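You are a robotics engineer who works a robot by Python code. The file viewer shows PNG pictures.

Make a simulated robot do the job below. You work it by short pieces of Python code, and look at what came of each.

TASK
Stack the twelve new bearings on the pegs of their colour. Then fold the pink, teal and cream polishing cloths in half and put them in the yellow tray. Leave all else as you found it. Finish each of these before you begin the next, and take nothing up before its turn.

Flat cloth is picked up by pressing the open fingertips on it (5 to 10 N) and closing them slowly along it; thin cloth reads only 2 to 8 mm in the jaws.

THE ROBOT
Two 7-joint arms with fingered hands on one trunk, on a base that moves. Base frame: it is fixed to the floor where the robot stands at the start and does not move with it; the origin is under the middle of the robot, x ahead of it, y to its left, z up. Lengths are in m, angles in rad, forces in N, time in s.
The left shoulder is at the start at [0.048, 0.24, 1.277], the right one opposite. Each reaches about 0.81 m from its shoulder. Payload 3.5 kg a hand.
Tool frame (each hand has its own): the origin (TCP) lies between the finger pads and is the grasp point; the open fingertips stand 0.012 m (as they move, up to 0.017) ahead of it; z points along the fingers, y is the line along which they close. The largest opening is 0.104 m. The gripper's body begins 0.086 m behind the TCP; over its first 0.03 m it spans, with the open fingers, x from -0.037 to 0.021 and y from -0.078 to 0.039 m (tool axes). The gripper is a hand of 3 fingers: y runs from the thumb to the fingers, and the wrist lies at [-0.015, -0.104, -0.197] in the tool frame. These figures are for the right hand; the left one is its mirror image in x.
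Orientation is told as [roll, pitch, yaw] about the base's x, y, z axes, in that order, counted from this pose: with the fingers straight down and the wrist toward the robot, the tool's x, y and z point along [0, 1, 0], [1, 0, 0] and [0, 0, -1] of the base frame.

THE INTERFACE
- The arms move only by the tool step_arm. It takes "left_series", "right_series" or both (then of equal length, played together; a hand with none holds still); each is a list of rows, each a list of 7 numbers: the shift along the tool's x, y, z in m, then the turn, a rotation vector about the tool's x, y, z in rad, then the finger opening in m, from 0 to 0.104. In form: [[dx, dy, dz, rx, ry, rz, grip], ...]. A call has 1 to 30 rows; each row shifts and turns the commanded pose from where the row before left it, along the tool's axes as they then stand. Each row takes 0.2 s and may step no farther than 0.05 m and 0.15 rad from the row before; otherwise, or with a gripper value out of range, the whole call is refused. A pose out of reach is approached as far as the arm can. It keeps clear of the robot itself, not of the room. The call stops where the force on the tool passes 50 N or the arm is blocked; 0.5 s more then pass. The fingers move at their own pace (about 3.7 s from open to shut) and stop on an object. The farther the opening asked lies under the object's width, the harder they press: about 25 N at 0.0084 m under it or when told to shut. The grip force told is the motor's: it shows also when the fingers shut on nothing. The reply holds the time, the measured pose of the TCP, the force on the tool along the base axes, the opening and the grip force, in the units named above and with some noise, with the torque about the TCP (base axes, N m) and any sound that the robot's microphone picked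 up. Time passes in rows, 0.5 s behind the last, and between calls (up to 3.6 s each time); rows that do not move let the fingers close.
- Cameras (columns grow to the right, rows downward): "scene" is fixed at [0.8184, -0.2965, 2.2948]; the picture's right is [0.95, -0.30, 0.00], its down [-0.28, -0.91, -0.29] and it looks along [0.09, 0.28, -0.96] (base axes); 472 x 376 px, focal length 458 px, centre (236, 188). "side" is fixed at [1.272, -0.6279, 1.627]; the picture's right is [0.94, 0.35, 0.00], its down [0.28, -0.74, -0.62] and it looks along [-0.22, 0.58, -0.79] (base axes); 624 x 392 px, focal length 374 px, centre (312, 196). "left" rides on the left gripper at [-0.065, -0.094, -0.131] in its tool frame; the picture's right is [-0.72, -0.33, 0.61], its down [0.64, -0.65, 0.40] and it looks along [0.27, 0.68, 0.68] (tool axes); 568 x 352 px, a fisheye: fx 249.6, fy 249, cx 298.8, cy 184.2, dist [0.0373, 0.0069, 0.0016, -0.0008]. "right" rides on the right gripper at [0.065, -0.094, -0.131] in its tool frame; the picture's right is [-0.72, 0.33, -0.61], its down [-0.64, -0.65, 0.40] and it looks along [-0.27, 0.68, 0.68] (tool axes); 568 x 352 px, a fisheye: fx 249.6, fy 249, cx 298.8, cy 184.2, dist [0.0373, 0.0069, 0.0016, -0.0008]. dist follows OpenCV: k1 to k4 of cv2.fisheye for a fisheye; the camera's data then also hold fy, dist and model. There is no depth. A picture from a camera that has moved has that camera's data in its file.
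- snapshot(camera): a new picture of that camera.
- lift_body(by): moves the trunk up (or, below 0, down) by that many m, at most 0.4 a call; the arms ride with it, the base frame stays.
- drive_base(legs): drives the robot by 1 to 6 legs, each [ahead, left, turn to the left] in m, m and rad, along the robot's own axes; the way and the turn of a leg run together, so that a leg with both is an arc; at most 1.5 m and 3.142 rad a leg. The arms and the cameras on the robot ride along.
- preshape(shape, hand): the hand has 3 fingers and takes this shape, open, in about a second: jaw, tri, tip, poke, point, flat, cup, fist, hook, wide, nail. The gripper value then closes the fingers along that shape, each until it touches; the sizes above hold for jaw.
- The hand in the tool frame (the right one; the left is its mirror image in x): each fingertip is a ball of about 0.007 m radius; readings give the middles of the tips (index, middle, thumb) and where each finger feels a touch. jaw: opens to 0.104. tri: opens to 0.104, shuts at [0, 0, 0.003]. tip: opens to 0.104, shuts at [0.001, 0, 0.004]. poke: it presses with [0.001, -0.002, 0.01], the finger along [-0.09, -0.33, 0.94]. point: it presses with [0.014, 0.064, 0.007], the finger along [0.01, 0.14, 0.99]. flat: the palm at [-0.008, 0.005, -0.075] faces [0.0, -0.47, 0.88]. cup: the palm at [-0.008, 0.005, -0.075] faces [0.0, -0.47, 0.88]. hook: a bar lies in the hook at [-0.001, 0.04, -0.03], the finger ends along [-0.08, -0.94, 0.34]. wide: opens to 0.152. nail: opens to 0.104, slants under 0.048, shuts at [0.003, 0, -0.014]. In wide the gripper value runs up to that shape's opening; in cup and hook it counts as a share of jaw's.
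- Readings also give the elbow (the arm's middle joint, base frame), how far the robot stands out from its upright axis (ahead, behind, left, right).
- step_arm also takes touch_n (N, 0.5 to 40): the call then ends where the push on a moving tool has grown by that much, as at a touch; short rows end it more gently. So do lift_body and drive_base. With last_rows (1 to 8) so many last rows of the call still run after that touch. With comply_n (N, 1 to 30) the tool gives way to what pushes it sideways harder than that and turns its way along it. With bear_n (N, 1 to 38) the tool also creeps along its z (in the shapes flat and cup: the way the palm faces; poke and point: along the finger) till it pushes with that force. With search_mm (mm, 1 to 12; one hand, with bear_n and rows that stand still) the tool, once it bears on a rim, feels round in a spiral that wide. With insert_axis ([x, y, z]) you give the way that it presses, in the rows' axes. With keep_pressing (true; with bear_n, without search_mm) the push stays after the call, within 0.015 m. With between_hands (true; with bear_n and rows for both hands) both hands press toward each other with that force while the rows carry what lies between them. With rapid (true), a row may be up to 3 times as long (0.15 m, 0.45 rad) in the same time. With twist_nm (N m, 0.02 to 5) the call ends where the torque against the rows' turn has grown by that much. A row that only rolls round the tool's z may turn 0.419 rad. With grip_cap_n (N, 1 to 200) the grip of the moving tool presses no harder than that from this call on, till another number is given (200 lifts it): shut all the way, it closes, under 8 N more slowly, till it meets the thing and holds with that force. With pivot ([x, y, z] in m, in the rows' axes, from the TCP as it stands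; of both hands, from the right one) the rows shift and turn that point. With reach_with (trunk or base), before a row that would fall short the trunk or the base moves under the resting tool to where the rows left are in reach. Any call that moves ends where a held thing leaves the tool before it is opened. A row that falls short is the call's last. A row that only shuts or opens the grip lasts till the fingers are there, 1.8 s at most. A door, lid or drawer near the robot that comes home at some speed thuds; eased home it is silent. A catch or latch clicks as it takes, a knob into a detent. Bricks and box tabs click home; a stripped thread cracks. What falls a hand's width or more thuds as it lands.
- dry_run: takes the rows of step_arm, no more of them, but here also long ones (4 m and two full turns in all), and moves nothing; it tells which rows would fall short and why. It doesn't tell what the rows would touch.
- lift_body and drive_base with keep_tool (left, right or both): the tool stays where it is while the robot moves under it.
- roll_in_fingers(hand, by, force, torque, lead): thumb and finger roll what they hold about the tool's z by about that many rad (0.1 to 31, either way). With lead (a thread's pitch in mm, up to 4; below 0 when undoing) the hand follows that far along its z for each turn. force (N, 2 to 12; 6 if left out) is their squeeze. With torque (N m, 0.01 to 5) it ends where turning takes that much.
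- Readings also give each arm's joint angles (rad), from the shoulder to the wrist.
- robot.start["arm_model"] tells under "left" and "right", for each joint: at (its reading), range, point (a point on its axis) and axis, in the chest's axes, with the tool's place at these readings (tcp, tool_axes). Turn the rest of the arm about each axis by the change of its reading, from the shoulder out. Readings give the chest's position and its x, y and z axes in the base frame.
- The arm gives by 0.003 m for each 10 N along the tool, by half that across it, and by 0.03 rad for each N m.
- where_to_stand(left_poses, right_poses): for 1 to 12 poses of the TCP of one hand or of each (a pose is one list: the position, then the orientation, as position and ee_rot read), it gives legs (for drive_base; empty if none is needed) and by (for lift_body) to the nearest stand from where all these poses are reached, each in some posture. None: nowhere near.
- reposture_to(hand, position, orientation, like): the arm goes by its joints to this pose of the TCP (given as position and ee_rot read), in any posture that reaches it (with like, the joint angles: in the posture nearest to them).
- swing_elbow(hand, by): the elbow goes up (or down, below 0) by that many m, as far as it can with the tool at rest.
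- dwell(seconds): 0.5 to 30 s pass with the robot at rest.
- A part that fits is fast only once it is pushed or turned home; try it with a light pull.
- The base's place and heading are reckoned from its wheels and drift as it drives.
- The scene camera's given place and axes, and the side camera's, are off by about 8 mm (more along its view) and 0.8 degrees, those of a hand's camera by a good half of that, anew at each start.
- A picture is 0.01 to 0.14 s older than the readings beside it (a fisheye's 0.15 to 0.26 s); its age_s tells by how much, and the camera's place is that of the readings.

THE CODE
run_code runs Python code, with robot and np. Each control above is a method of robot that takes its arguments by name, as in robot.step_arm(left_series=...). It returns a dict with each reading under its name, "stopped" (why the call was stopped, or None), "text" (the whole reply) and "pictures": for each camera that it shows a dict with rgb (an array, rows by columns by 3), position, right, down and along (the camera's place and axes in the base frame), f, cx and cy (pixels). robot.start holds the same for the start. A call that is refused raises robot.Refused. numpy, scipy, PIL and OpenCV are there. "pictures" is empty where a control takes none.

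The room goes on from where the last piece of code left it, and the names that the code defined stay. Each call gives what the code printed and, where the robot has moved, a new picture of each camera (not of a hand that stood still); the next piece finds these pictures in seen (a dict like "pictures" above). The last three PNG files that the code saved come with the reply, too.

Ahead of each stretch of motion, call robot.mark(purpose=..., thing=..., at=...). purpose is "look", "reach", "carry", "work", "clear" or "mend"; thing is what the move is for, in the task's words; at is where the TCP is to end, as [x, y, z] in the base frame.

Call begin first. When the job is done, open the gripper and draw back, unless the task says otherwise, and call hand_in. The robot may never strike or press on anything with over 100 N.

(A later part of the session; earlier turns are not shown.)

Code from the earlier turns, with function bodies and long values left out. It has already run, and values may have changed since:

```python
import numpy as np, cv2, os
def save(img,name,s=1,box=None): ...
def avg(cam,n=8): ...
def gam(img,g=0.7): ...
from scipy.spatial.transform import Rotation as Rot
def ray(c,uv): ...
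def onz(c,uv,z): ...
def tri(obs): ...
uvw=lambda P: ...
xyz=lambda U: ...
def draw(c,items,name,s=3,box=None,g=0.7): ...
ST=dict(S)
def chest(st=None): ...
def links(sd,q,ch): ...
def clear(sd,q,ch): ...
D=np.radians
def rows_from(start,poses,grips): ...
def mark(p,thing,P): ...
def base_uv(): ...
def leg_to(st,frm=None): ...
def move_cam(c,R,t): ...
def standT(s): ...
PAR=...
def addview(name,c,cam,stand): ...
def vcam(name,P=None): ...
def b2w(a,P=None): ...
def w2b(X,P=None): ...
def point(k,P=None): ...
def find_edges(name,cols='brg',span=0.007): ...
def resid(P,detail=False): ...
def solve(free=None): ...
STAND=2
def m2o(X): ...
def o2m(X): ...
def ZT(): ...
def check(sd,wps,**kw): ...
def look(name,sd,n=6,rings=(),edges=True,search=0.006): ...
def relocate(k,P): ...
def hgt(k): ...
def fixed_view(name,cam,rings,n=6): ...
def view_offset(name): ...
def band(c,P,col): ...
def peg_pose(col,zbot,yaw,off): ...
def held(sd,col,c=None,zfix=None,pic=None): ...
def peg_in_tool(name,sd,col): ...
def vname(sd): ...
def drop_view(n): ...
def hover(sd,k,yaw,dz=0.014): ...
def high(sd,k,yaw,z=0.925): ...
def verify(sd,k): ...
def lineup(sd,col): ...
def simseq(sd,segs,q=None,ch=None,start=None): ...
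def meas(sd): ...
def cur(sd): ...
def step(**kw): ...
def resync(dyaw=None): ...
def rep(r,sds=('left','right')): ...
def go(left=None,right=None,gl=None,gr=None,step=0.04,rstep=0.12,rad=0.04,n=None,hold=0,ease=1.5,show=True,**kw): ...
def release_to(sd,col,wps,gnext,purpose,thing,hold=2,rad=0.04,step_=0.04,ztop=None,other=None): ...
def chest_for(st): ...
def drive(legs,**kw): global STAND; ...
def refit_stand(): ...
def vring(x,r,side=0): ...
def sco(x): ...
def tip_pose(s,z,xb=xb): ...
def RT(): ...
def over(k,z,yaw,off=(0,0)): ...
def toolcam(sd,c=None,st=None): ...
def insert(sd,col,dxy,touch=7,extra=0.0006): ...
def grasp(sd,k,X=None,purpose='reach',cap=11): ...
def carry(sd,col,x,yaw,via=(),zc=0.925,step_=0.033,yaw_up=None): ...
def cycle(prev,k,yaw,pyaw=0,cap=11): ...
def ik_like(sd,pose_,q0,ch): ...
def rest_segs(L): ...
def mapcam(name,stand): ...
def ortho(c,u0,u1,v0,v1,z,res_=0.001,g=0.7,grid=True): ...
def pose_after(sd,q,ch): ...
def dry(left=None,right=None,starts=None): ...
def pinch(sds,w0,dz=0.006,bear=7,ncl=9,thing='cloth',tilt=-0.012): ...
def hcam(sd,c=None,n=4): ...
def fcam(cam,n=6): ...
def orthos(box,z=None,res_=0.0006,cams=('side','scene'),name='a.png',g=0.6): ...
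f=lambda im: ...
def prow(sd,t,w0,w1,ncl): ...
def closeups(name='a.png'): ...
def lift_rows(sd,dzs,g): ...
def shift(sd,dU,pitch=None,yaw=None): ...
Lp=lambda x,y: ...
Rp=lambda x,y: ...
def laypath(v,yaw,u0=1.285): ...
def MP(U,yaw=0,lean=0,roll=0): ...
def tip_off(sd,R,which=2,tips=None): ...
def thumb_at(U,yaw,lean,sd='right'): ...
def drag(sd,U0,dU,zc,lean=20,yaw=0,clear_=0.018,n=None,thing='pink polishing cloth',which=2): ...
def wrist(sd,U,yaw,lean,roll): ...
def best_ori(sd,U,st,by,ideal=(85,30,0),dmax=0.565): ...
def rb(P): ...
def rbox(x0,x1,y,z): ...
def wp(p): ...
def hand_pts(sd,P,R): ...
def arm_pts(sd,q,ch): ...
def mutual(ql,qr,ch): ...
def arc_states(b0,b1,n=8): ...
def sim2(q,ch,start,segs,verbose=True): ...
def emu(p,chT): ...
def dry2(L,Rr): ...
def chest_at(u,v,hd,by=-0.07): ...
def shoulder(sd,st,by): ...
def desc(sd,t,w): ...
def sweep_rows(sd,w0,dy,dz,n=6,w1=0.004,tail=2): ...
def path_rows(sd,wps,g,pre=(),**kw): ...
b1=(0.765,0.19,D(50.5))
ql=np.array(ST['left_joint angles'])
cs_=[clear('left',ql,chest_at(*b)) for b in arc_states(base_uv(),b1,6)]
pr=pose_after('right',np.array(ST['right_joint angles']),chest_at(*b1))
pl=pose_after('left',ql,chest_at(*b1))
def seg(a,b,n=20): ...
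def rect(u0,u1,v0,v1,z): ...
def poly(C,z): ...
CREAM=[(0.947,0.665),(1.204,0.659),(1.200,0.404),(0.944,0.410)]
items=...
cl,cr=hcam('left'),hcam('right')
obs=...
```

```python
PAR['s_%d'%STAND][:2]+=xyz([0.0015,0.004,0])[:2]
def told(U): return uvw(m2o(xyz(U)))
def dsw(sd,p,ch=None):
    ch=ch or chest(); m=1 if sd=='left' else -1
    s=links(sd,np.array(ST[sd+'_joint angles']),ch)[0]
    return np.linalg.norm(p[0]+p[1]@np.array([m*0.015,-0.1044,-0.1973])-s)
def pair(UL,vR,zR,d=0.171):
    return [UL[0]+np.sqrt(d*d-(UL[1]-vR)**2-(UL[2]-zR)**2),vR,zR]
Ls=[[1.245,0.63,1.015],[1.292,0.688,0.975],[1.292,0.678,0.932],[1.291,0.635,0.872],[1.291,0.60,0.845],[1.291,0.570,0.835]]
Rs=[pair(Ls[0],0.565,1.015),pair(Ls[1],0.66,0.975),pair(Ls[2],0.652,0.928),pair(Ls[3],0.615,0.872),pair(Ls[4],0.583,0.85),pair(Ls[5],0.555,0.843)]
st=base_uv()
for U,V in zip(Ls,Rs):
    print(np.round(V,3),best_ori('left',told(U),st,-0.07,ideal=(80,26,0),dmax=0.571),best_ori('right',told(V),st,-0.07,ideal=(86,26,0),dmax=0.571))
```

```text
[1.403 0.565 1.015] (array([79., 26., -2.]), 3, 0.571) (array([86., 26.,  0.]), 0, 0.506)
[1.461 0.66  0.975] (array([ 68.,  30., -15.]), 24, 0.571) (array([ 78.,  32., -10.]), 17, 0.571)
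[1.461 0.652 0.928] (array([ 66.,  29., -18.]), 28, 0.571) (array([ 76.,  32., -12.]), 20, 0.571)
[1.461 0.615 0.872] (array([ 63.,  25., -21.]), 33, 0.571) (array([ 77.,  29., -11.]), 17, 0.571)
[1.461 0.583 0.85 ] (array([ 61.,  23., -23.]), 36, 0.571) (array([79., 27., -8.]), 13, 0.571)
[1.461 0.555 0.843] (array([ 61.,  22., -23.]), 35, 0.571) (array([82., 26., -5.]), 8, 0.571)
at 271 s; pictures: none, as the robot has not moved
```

```python
oL=[(62,29,-10),(67,29,-16),(66,28,-19),(63,24,-22),(61,22,-24),(61,21,-24)]
oR=[(70,29,-7),(76,31,-13),(75,31,-15),(75,27,-15),(76,23,-14),(77,20,-13)]
Lw=[MP(U,*o) for U,o in zip(Ls,oL)]; Rw=[MP(U,*o) for U,o in zip(Rs,oR)]
print([round(dsw('left',p),3) for p in Lw],[round(dsw('right',p),3) for p in Rw])
q0={sd:np.array(ST[sd+'_joint angles']) for sd in('left','right')}; a0={sd:cur(sd) for sd in q0}
sim2(q0,chest(),a0,[{'left':[l],'right':[r_]} for l,r_ in zip(Lw,Rw)])
print(dry2(Lw,Rw))
```

```text
[np.float64(0.504), np.float64(0.567), np.float64(0.568), np.float64(0.569), np.float64(0.569), np.float64(0.568)] [np.float64(0.454), np.float64(0.563), np.float64(0.566), np.float64(0.562), np.float64(0.556), np.float64(0.547)]
  l [1.235 0.63  1.015] err 0.0002 dq 0.13 {'cab': 0.123, 'fan': 0.038, 'wall': 0.268} elb [0.85 0.59 1.17] [ 1.58 -0.09 -1.67  1.25  0.31 -1.36  1.78]
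  r [1.394 0.565 1.015] err 0.0000 dq 0.17  elb [1.24 0.14 1.05] [ 0.93  0.63 -0.56  1.55  0.61 -0.84  0.18]
   n 6 mutual 0.024
  l [1.282 0.688 0.975] err 0.0002 dq 0.19 {'cab': 0.101, 'fan': 0.062, 'wall': 0.208} elb [0.87 0.54 1.14] [ 1.49 -0.27 -1.68  0.67  0.25 -0.97  1.8 ]
  r [1.451 0.66  0.975] err 0.0001 dq 0.27  elb [1.22 0.25 1.09] [ 1.23  0.33 -0.73  0.72  0.95 -0.43 -0.38]
   n 5 mutual 0.029
  l [1.282 0.678 0.932] err 0.0002 dq 0.06 {'cab': 0.078, 'fan': 0.118, 'wall': 0.21} elb [0.87 0.54 1.12] [ 1.41 -0.27 -1.71  0.65  0.18 -0.88  1.91]
  r [1.451 0.652 0.928] err 0.0002 dq 0.07  elb [1.21 0.25 1.07] [ 1.16  0.31 -0.74  0.68  0.86 -0.32 -0.34]
   n 3 mutual 0.045
  l [1.281 0.635 0.872] err 0.0001 dq 0.04 {'cab': 0.049, 'fan': 0.115, 'wall': 0.223} elb [0.86 0.52 1.09] [ 1.3  -0.29 -1.75  0.63  0.11 -0.79  2.01]
  r [1.451 0.615 0.872] err 0.0001 dq 0.04  elb [1.21 0.22 1.05] [ 1.06  0.37 -0.75  0.73  0.89 -0.31 -0.36]
   n 4 mutual 0.053
  l [1.281 0.6   0.845] err 0.0001 dq 0.04 {'cab': 0.034, 'fan': 0.116, 'wall': 0.234} elb [0.86 0.51 1.08] [ 1.24 -0.3  -1.77  0.64  0.06 -0.76  2.07]
  r [1.452 0.583 0.85 ] err 0.0001 dq 0.05  elb [1.22 0.2  1.04] [ 1.02  0.45 -0.78  0.81  0.98 -0.37 -0.41]
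   n 3 mutual 0.064
  l [1.282 0.57  0.835] err 0.0000 dq 0.03 {'cab': 0.03, 'fan': 0.121, 'wall': 0.234} elb [0.87 0.5  1.07] [ 1.21 -0.34 -1.78  0.65  0.05 -0.81  2.09]
  r [1.452 0.555 0.843] err 0.0001 dq 0.06  elb [1.23 0.17 1.04] [ 0.98  0.53 -0.78  0.9   1.03 -0.44 -0.43]
   n 3 mutual 0.071
['every row is in reach']
at 271 s; pictures: scene, side
```

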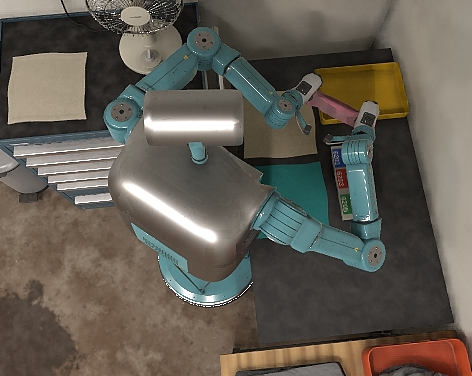

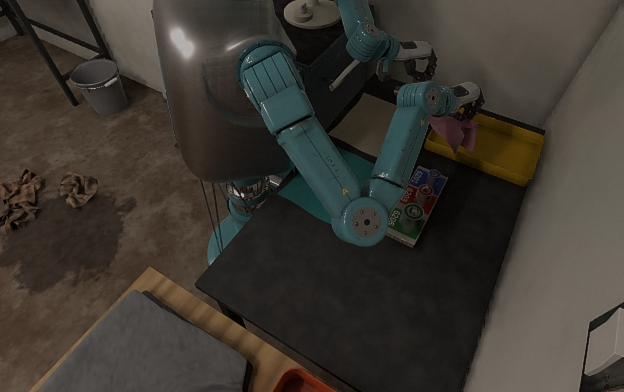

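```python
from scipy.interpolate import PchipInterpolator
from scipy.spatial.transform import RotationSpline
def pairpath(Lw,Rw,stp=0.035,rstp=0.11,ease=2.0,keep=True,start=None,n=None):
    a=start or {sd:cur(sd) for sd in('left','right')}
    K={'left':[a['left']]+list(Lw),'right':[a['right']]+list(Rw)}
    P={sd:np.array([k[0] for k in K[sd]]) for sd in K}; Rr={sd:Rot.from_matrix([k[1] for k in K[sd]]) for sd in K}
    d=np.max([np.linalg.norm(np.diff(P[sd],axis=0),axis=1)/stp for sd in K]+[(Rr[sd][:-1].inv()*Rr[sd][1:]).magnitude()/rstp for sd in K],0)
    c=np.r_[0,np.cumsum(d+1e-6)]; n=n or int(np.ceil(c[-1]+ease))
    k=np.arange(n)+0.5; v=np.minimum(1,np.minimum(k,n-k)/ease); t=np.minimum(np.cumsum(v)/v.sum()*c[-1],c[-1])
    X={sd:PchipInterpolator(c,P[sd])(t) for sd in K}
    if keep:
        dist=np.interp(t,c,np.linalg.norm(P['left']-P['right'],axis=1)); m=(X['left']+X['right'])/2; e=X['left']-X['right']; e/=np.linalg.norm(e,axis=1)[:,None]
        X={'left':m+e*dist[:,None]/2,'right':m-e*dist[:,None]/2}
    out={}
    for sd in K:
        rv=(Rr[sd][0].inv()*Rr[sd]).as_rotvec(); out[sd]=list(zip(X[sd],(Rr[sd][0]*Rot.from_rotvec(PchipInterpolator(c,rv)(t))).as_matrix()))
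    return out
def run2(ps,gl=0.003,gr=0.003,hold=0,**kw):
    a={}
    for sd,g in(('left',gl),('right',gr)):
        p=ps[sd]+[ps[sd][-1]]*hold; gs=[g]*len(p) if np.isscalar(g) else list(g)+[g[-1]]*(len(p)-len(g))
        a[sd+'_series']=rows_from(cur(sd),p,gs)
    r=step(**a,**kw); rep(r); return r
def hands(name='b.png',g=0.55):
    save(np.concatenate([gam(avg('left',6)['rgb'],g),gam(avg('right',6)['rgb'],g)],0),name,s=2)
Lw[1]=MP([1.292,0.688,0.968],*oL[1]); Rw[1]=MP(pair([1.292,0.688,0.968],0.66,0.966),*oR[1])
ps=pairpath(Lw[:2],Rw[:2],ease=3); print(len(ps['left']),[np.round(uvw(p[0]),3).tolist() for p in ps['right']])
mark('carry','pink polishing cloth',(Lw[1][0]+Rw[1][0])/2)
r=run2(ps,hold=1)
items=[(rect(1.228,1.535,0.513,0.715,0.838),(0,255,0))]
draw(hcam('left'),items,'a.png',s=3,box=(200,0,568,352),g=0.55)
draw(hcam('right'),items,'b.png',s=3,box=(0,0,400,352),g=0.55)
```

```text
12 [[1.306, 0.44, 1.023], [1.315, 0.453, 1.023], [1.331, 0.474, 1.023], [1.349, 0.5, 1.021], [1.367, 0.525, 1.019], [1.384, 0.55, 1.017], [1.4, 0.575, 1.013], [1.416, 0.6, 1.004], [1.43, 0.624, 0.991], [1.442, 0.644, 0.977], [1.449, 0.656, 0.969], [1.451, 0.66, 0.966]]
t 274.0 stopped: None {}
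  left uvz [1.282  0.6876 0.9676] rpy [-15.9 -28.8  66.9] F [-1.0, -1.3, 0.1] w 0.0057 gf 8.3 elb [0.87 0.53 1.13] q [ 1.44 -0.28 -1.61  0.65  0.18 -0.96  1.78]
  right uvz [1.4519 0.6605 0.9665] rpy [-13.1 -31.2  76. ] F [0.8, -1.9, 0.8] w 0.0053 gf 7.3 elb [1.22 0.25 1.09] q [ 1.22  0.32 -0.7   0.69  0.97 -0.41 -0.44]
at 275 s; pictures: scene, right, left, side, a.png, b.png
```

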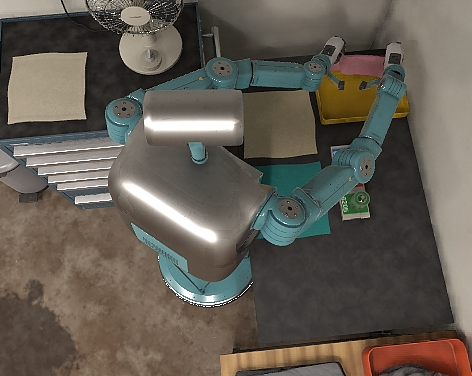

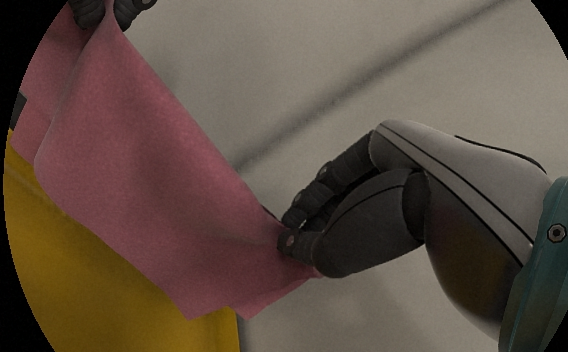

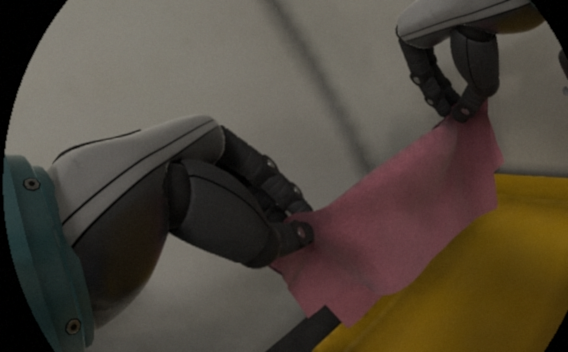

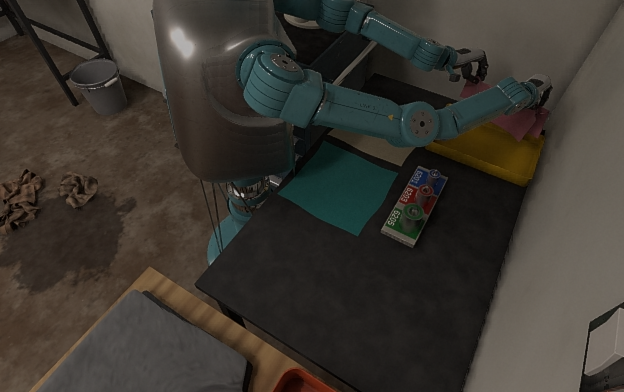

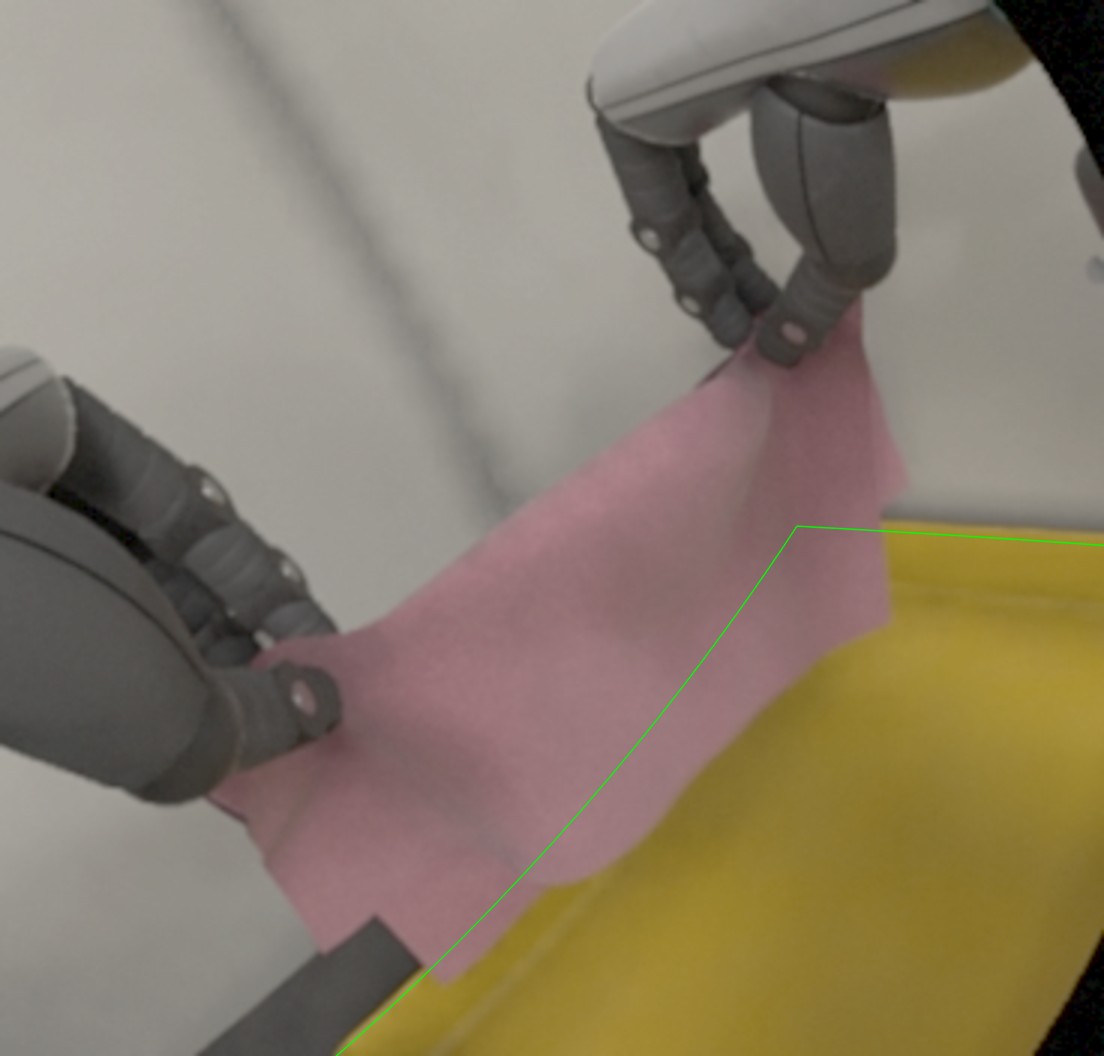

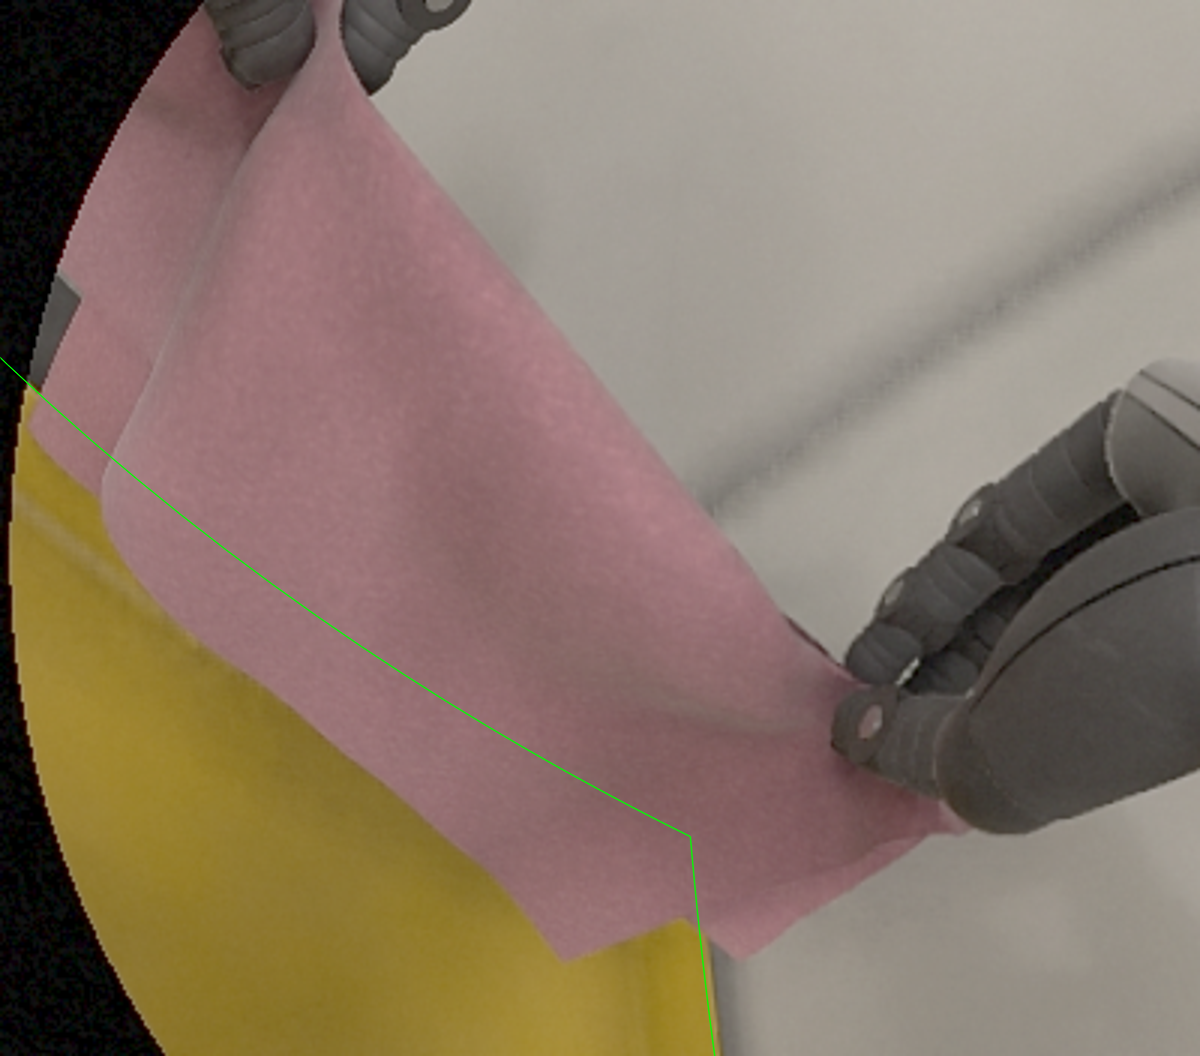

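```python
cl,cr=hcam('left'),hcam('right')
for nm,a,b in [('B',(347.7,328.7),(10.7,142.7)),('C',(496.3,207.3),(189,320.7)),('D',(502.7,161),(248.3,319)),('bulge',(385,294),(35,170))]:
    t=tri([(cl,np.array(a)),(cr,np.array(b))]); print(nm,np.round(uvw(t[0]),3),np.round(t[1],4))
PL=xyz([1.292,0.688,0.968]); d=ray(cl,np.array((308,317.3)))
for s in np.arange(0.2,0.28,0.01):
    X=cl['position']+s*d; print(np.round(uvw(X),3),round(np.linalg.norm(X-PL),3))
```

```text
B [1.278 0.708 0.835] [0.0004 0.0004]
C [1.472 0.644 0.843] [0.0015 0.0015]
D [1.51  0.644 0.878] [0.0013 0.0013]
bulge [1.315 0.671 0.875] [0.0019 0.0019]
[1.258 0.688 0.904] 0.073
[1.258 0.695 0.897] 0.079
[1.258 0.702 0.89 ] 0.086
[1.257 0.709 0.883] 0.094
[1.257 0.717 0.877] 0.102
[1.257 0.724 0.87 ] 0.11
[1.257 0.731 0.863] 0.119
[1.257 0.738 0.856] 0.128
[1.257 0.746 0.849] 0.137
at 275 s; pictures: none, as the robot has not moved
```

```python
Ls=[[1.290,0.669,0.936],[1.288,0.630,0.876],[1.287,0.598,0.847],[1.286,0.568,0.835]]
Rs=[pair(Ls[0],0.657,0.930),pair(Ls[1],0.620,0.873),pair(Ls[2],0.588,0.851),pair(Ls[3],0.556,0.843)]
oL=[(67,28,-17),(65,24,-19),(64,22,-21),(64,21,-21)]; oR=[(75,31,-14),(76,27,-12),(78,23,-10),(80,21,-8)]
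Lw=[MP(U,*o) for U,o in zip(Ls,oL)]; Rw=[MP(U,*o) for U,o in zip(Rs,oR)]
print([round(float(dsw('left',p)),3) for p in Lw],[round(float(dsw('right',p)),3) for p in Rw])
q0={sd:np.array(ST[sd+'_joint angles']) for sd in('left','right')}; a0={sd:cur(sd) for sd in q0}
sim2(q0,chest(),a0,[{'left':Lw,'right':Rw}])
t=dry2(Lw,Rw); print(t)
if 'every row' in t[0]:
    ps=pairpath(Lw,Rw,stp=0.018,ease=2); print(len(ps['left']))
    mark('carry','pink polishing cloth',(Lw[-1][0]+Rw[-1][0])/2)
    r=run2(ps,hold=1); hands()
    orthos((1.2,1.56,0.48,0.75),z=0.808,res_=0.0005,cams=('side','scene'))
```

```text
[0.568, 0.571, 0.571, 0.571] [0.57, 0.569, 0.565, 0.558]
  l [1.277 0.568 0.835] err 0.0001 dq 0.06 {'cab': 0.03, 'fan': 0.125, 'wall': 0.214} elb [0.87 0.48 1.07] [ 1.18 -0.39 -1.71  0.6   0.03 -0.9   2.02]
  r [1.447 0.556 0.843] err 0.0002 dq 0.12  elb [1.23 0.18 1.04] [ 0.99  0.5  -0.69  0.79  1.38 -0.52 -0.83]
   n 7 mutual 0.046
['every row is in reach']
13
t 278.0 stopped: None {}
  left uvz [1.2768 0.5674 0.8354] rpy [-21.1 -21.2  63.8] F [-0.2, -0.7, 0.0] w 0.0057 gf 8.0 elb [0.87 0.48 1.06] q [ 1.16 -0.38 -1.66  0.61 -0.02 -0.9   2.  ]
  right uvz [1.4462 0.5564 0.8431] rpy [ -8.2 -21.1  79.9] F [0.7, -1.2, 0.3] w 0.0053 gf 7.7 elb [1.23 0.18 1.04] q [ 0.98  0.5  -0.67  0.8   1.35 -0.52 -0.81]
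at 278 s; pictures: scene, right, left, side, b.png, a.png
```

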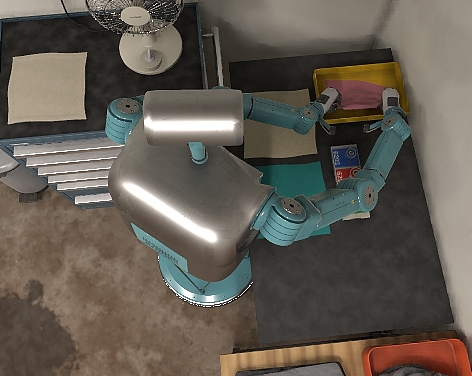

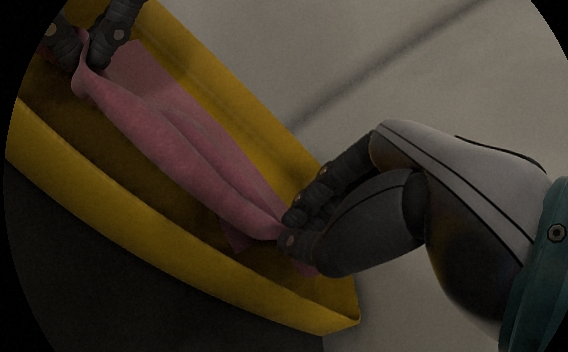

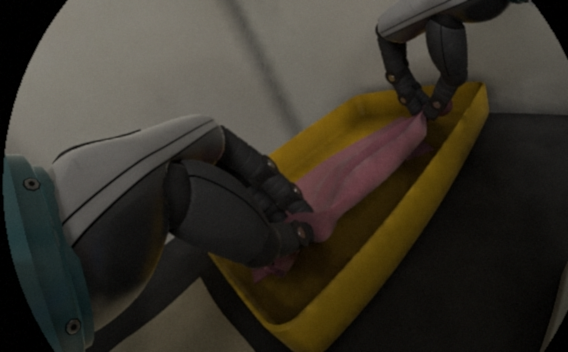

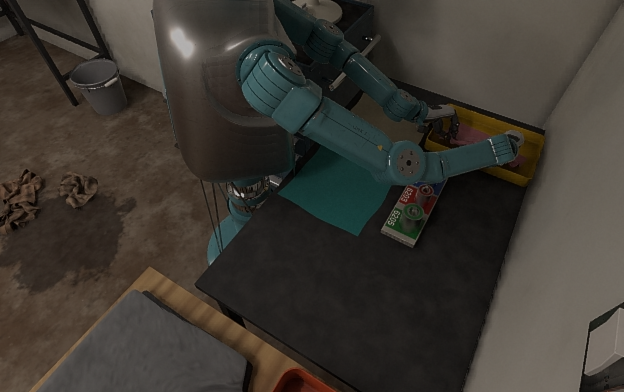

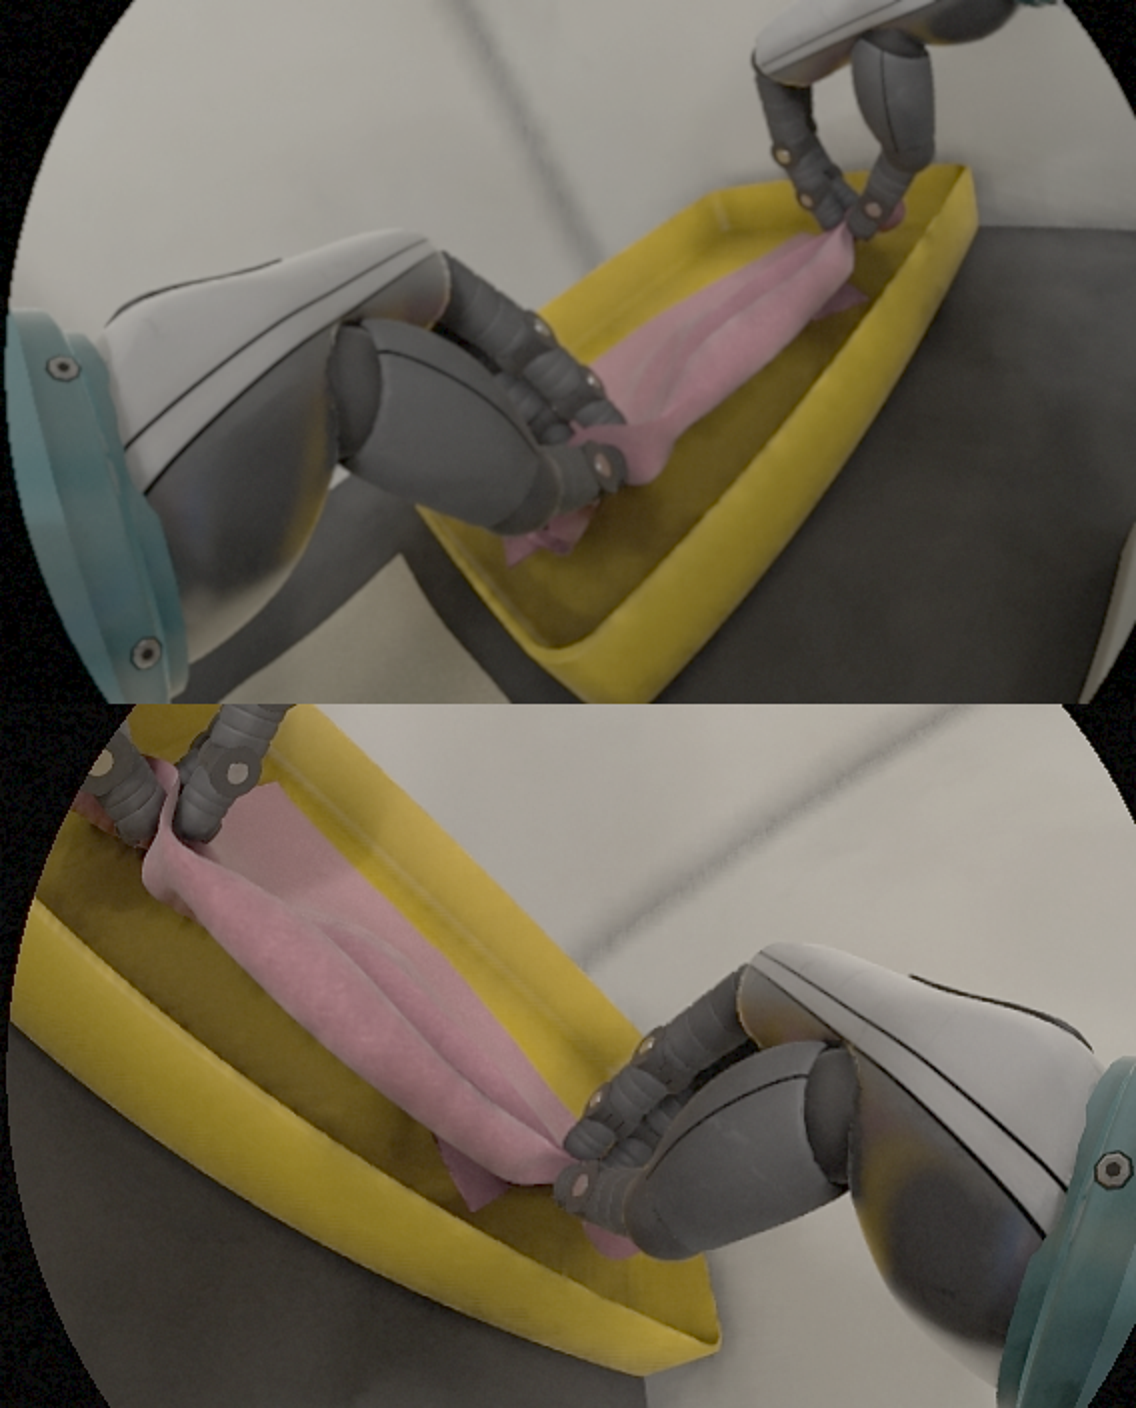

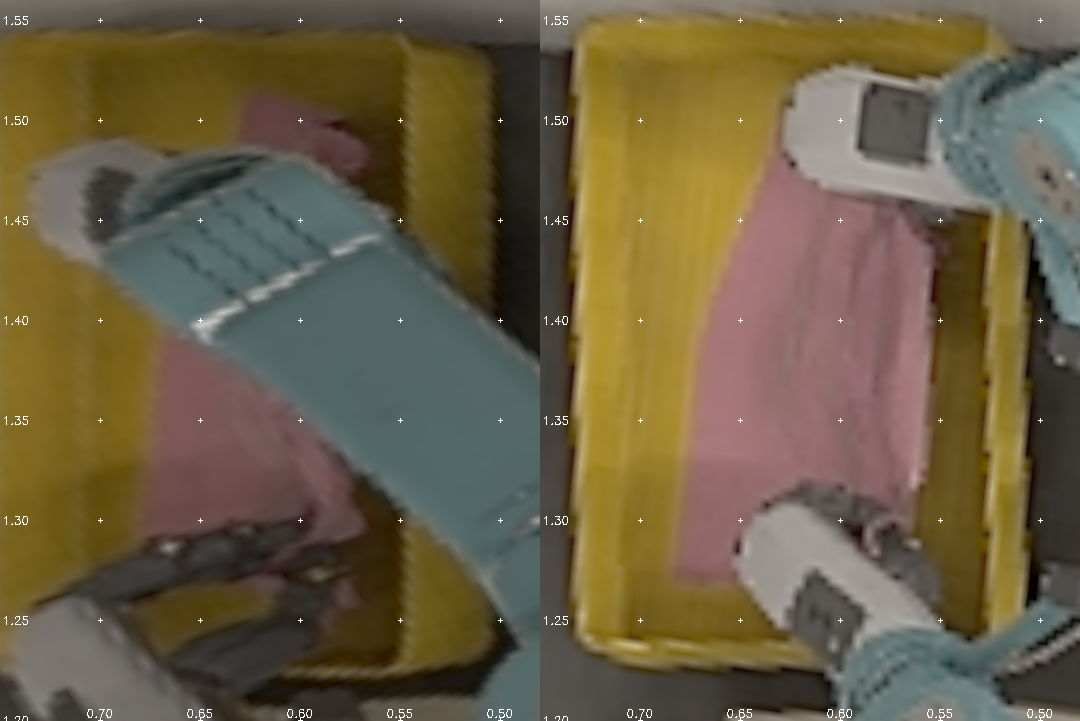

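```python
cl,cr=hcam('left',n=10),hcam('right',n=10)
save(gam(cl['rgb'],0.45),'a.png',s=5,box=(220,90,470,310))
save(gam(cr['rgb'],0.45),'b.png',s=4,box=(20,10,350,300))
for nm,a,b in [('C',(434,149),(236,253))]:
    t=tri([(cl,np.array(a)),(cr,np.array(b))]); print(nm,np.round(uvw(t[0]),3),np.round(t[1],4))
for p in [(256,283),(282,277),(296,254)]: print(np.round(uvw(onz(cl,np.array(p),0.807)),3))
```

```text
C [1.433 0.542 0.81 ] [0.0007 0.0007]
[1.243 0.591 0.807]
[1.259 0.576 0.807]
[1.28  0.584 0.807]
at 278 s; pictures: a.png, b.png
```

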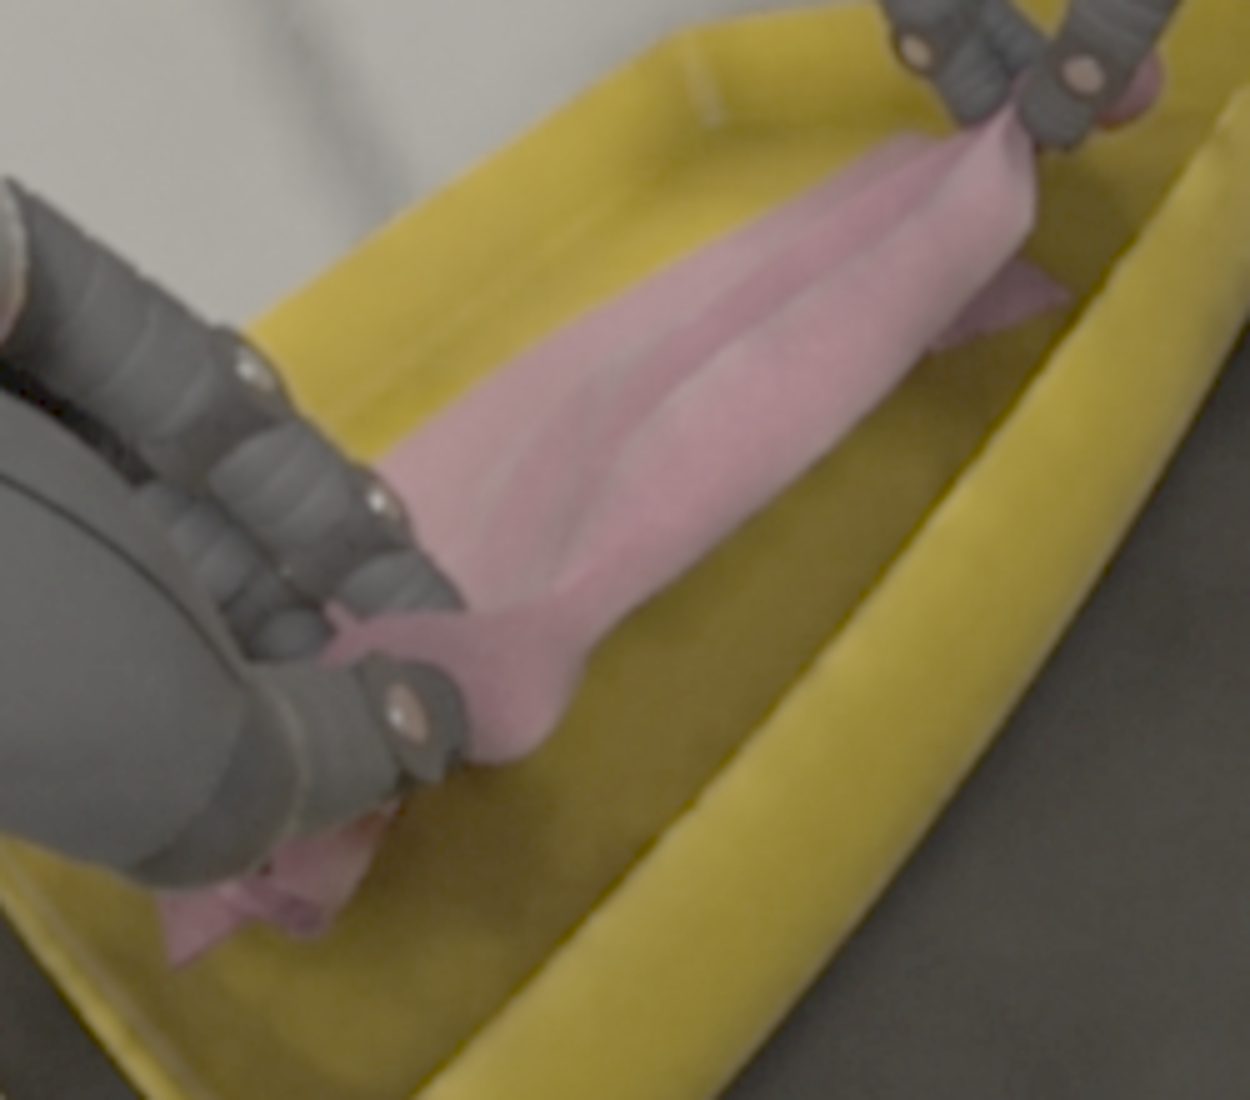

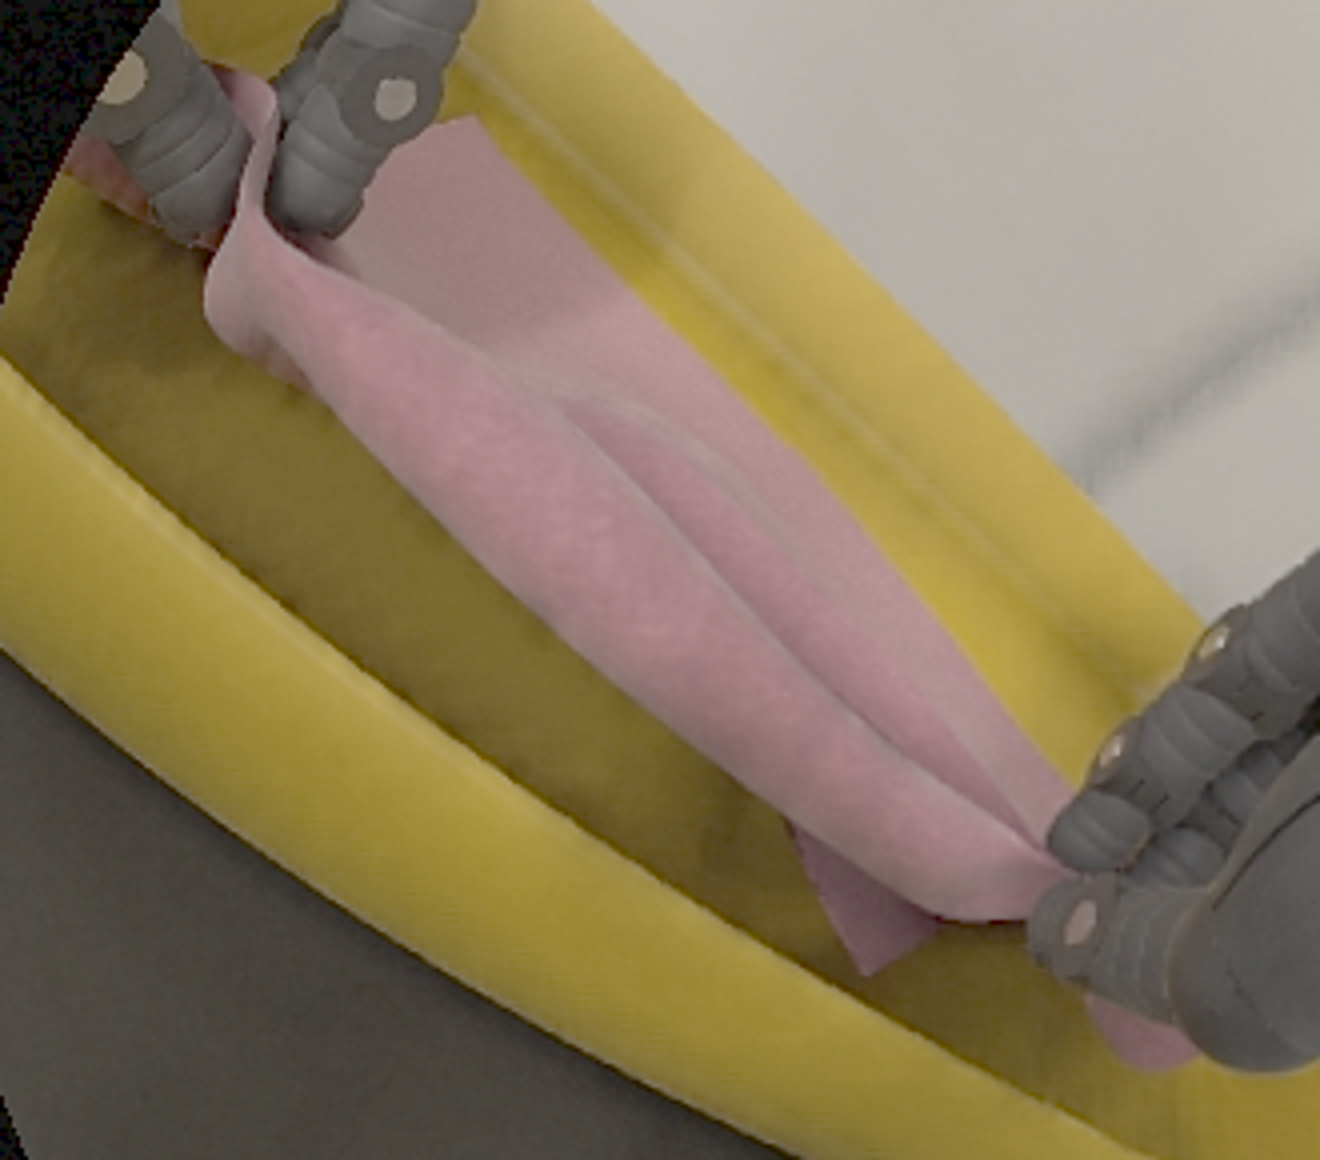

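```python
Ls=[[1.286,0.580,0.875],[1.287,0.625,0.935],[1.288,0.688,0.955]]
Rs=[pair(Ls[0],0.565,0.880),pair(Ls[1],0.600,0.935),pair(Ls[2],0.648,0.952)]
for U,V in zip(Ls,Rs): print(np.round(V,3),best_ori('left',told(U),st,-0.07,ideal=(78,30,0),dmax=0.574),best_ori('right',told(V),st,-0.07,ideal=(88,30,0),dmax=0.574))
oL=[(66,24,-18),(69,28,-14),(69,32,-14)]; oR=[(81,25,-7),(82,30,-6),(82,34,-7)]
Lw=[MP(U,*o) for U,o in zip(Ls,oL)]; Rw=[MP(U,*o) for U,o in zip(Rs,oR)]
print([round(float(dsw('left',p)),3) for p in Lw],[round(float(dsw('right',p)),3) for p in Rw])
t=dry2(Lw,Rw); print(t)
if 'every row' in t[0] and max(dsw('left',p) for p in Lw)<0.577 and max(dsw('right',p) for p in Rw)<0.577:
    ps=pairpath(Lw,Rw,stp=0.025,ease=2); print(len(ps['left']))
    mark('mend','pink polishing cloth',(Lw[-1][0]+Rw[-1][0])/2)
    r=run2(ps,hold=1); hands()
```

```text
[1.456 0.565 0.88 ] (array([ 65.,  27., -14.]), 23, 0.574) (array([86., 30., -2.]), 4, 0.574)
[1.456 0.6   0.935] (array([ 68.,  30., -11.]), 18, 0.574) (array([86., 30., -2.]), 4, 0.574)
[1.454 0.648 0.952] (array([ 67.,  32., -13.]), 21, 0.574) (array([81., 33., -7.]), 13, 0.574)
[0.565, 0.567, 0.574] [0.551, 0.555, 0.574]
['every row is in reach']
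10
t 280.6 stopped: None {}
  left uvz [1.2781 0.6885 0.9552] rpy [-13.9 -32.   68.8] F [-0.6, -0.4, -0.1] w 0.0057 gf 7.9 elb [0.88 0.51 1.12] q [ 1.37 -0.34 -1.53  0.55  0.   -0.99  1.78]
  right uvz [1.4442 0.6482 0.9516] rpy [ -7.2 -33.9  82.3] F [1.6, -1.8, 0.4] w 0.0053 gf 7.2 elb [1.22 0.25 1.09] q [ 1.21  0.3  -0.52  0.54  1.54 -0.54 -1.14]
at 282 s; pictures: scene, right, left, side, b.png
```

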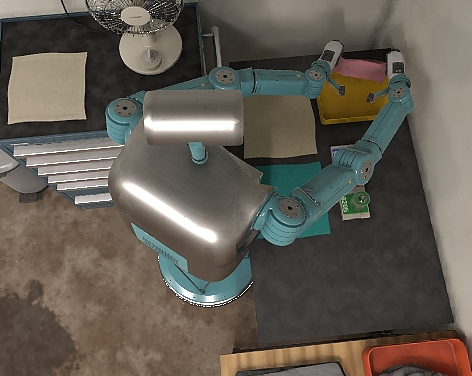

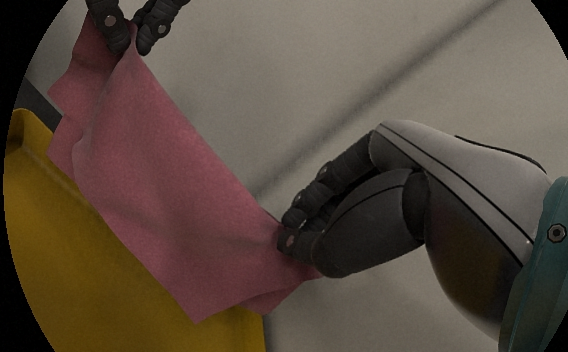

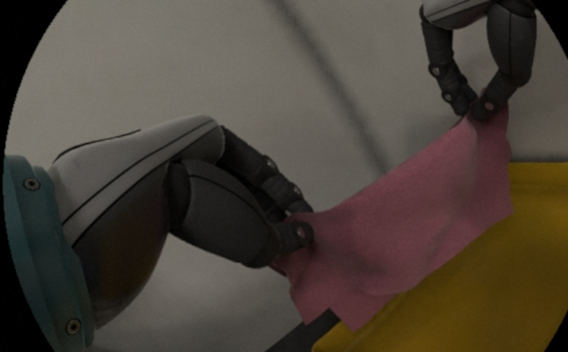

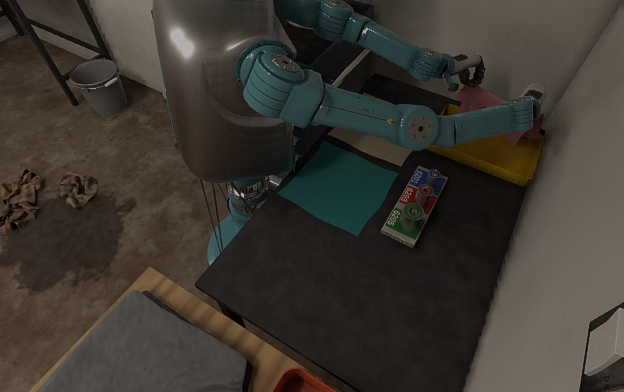

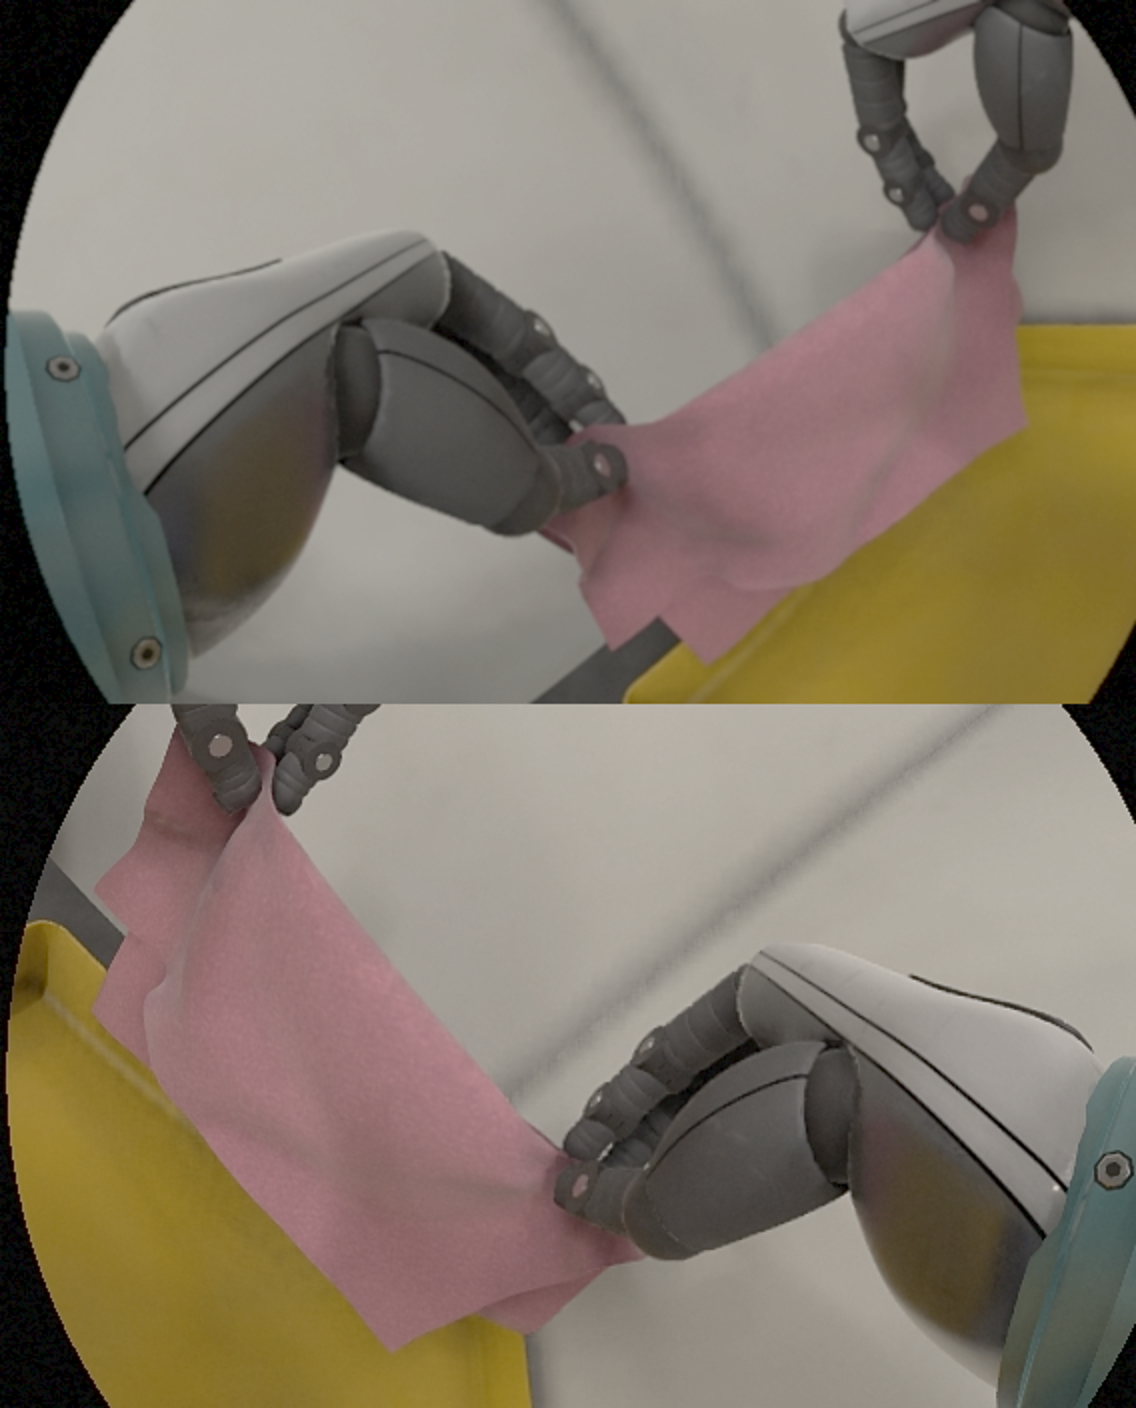

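```python
cl,cr=hcam('left'),hcam('right')
for nm,a,b in [('A',(612,651),(96,185)),('B',(707,665),(93,309)),('C',(1027,425),(393,648))]:
    t=tri([(cl,np.array(a)/2),(cr,np.array(b)/2)]); print(nm,np.round(uvw(t[0]),3),np.round(t[1],4))
def curve3(c1,p1,c2,p2):
    p2=np.array(p2,float); dense=np.concatenate([np.linspace(a,b,30) for a,b in zip(p2[:-1],p2[1:])]); out=[]
    for p in p1:
        ts=[tri([(c1,np.array(p,float)),(c2,q_)]) for q_ in dense]; k=int(np.argmin([t[1][0] for t in ts])); out.append(np.r_[uvw(ts[k][0]),ts[k][1][0]])
    return np.round(out,3)
print(curve3(cl,np.array([(750,592),(815,580),(860,548),(900,513),(940,478),(980,448)])/2,cr,np.array([(150,292),(147,320),(150,365),(200,432),(260,500),(330,575),(393,648)])/2))
```

```text
A [1.246 0.708 0.871] [0.0003 0.0003]
B [1.273 0.708 0.822] [0.001 0.001]
C [1.465 0.64  0.827] [0.0008 0.0008]
[[1.304 0.682 0.868 0.   ]
 [1.367 0.755 0.751 0.   ]
 [1.326 0.63  0.9   0.   ]
 [1.328 0.61  0.921 0.   ]
 [1.332 0.597 0.934 0.   ]
 [1.335 0.586 0.943 0.   ]]
at 282 s; pictures: none, as the robot has not moved
```

```python
Ls=[[1.288,0.681,0.936],[1.288,0.660,0.923],[1.287,0.634,0.912],[1.286,0.608,0.898]]
Rs=[pair(Ls[0],0.643,0.934),pair(Ls[1],0.625,0.926),pair(Ls[2],0.603,0.919),pair(Ls[3],0.581,0.908)]
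oL=[(68,31,-15),(68,30,-14),(68,28,-14),(67,26,-15)]; oR=[(81,33,-8),(82,32,-6),(84,30,-4),(85,27,-4)]
Lw=[MP(U,*o) for U,o in zip(Ls,oL)]; Rw=[MP(U,*o) for U,o in zip(Rs,oR)]
print([round(float(dsw('left',p)),3) for p in Lw],[round(float(dsw('right',p)),3) for p in Rw])
t=dry2(Lw,Rw); print(t)
if 'every row' in t[0] and max(dsw('left',p) for p in Lw)<0.577 and max(dsw('right',p) for p in Rw)<0.577:
    ps=pairpath(Lw,Rw,stp=0.014,ease=1.5); print(len(ps['left']))
    mark('carry','pink polishing cloth',(Lw[-1][0]+Rw[-1][0])/2)
    r=run2(ps,hold=1); hands()
```

```text
[0.574, 0.575, 0.573, 0.568] [0.573, 0.571, 0.57, 0.564]
['every row is in reach']
9
t 284.1 stopped: None {}
  left uvz [1.276  0.6074 0.8975] rpy [-14.8 -25.7  67.3] F [-0.1, -1.1, -0.6] w 0.0057 gf 7.9 elb [0.88 0.49 1.09] q [ 1.28 -0.39 -1.61  0.64  0.05 -1.08  1.86]
  right uvz [1.4452 0.5816 0.908 ] rpy [ -3.9 -27.2  85.1] F [1.1, -1.3, 0.8] w 0.0053 gf 7.7 elb [1.24 0.2  1.07] q [ 1.09  0.47 -0.58  0.7   1.59 -0.68 -1.07]
at 284 s; pictures: scene, right, left, side, b.png
```

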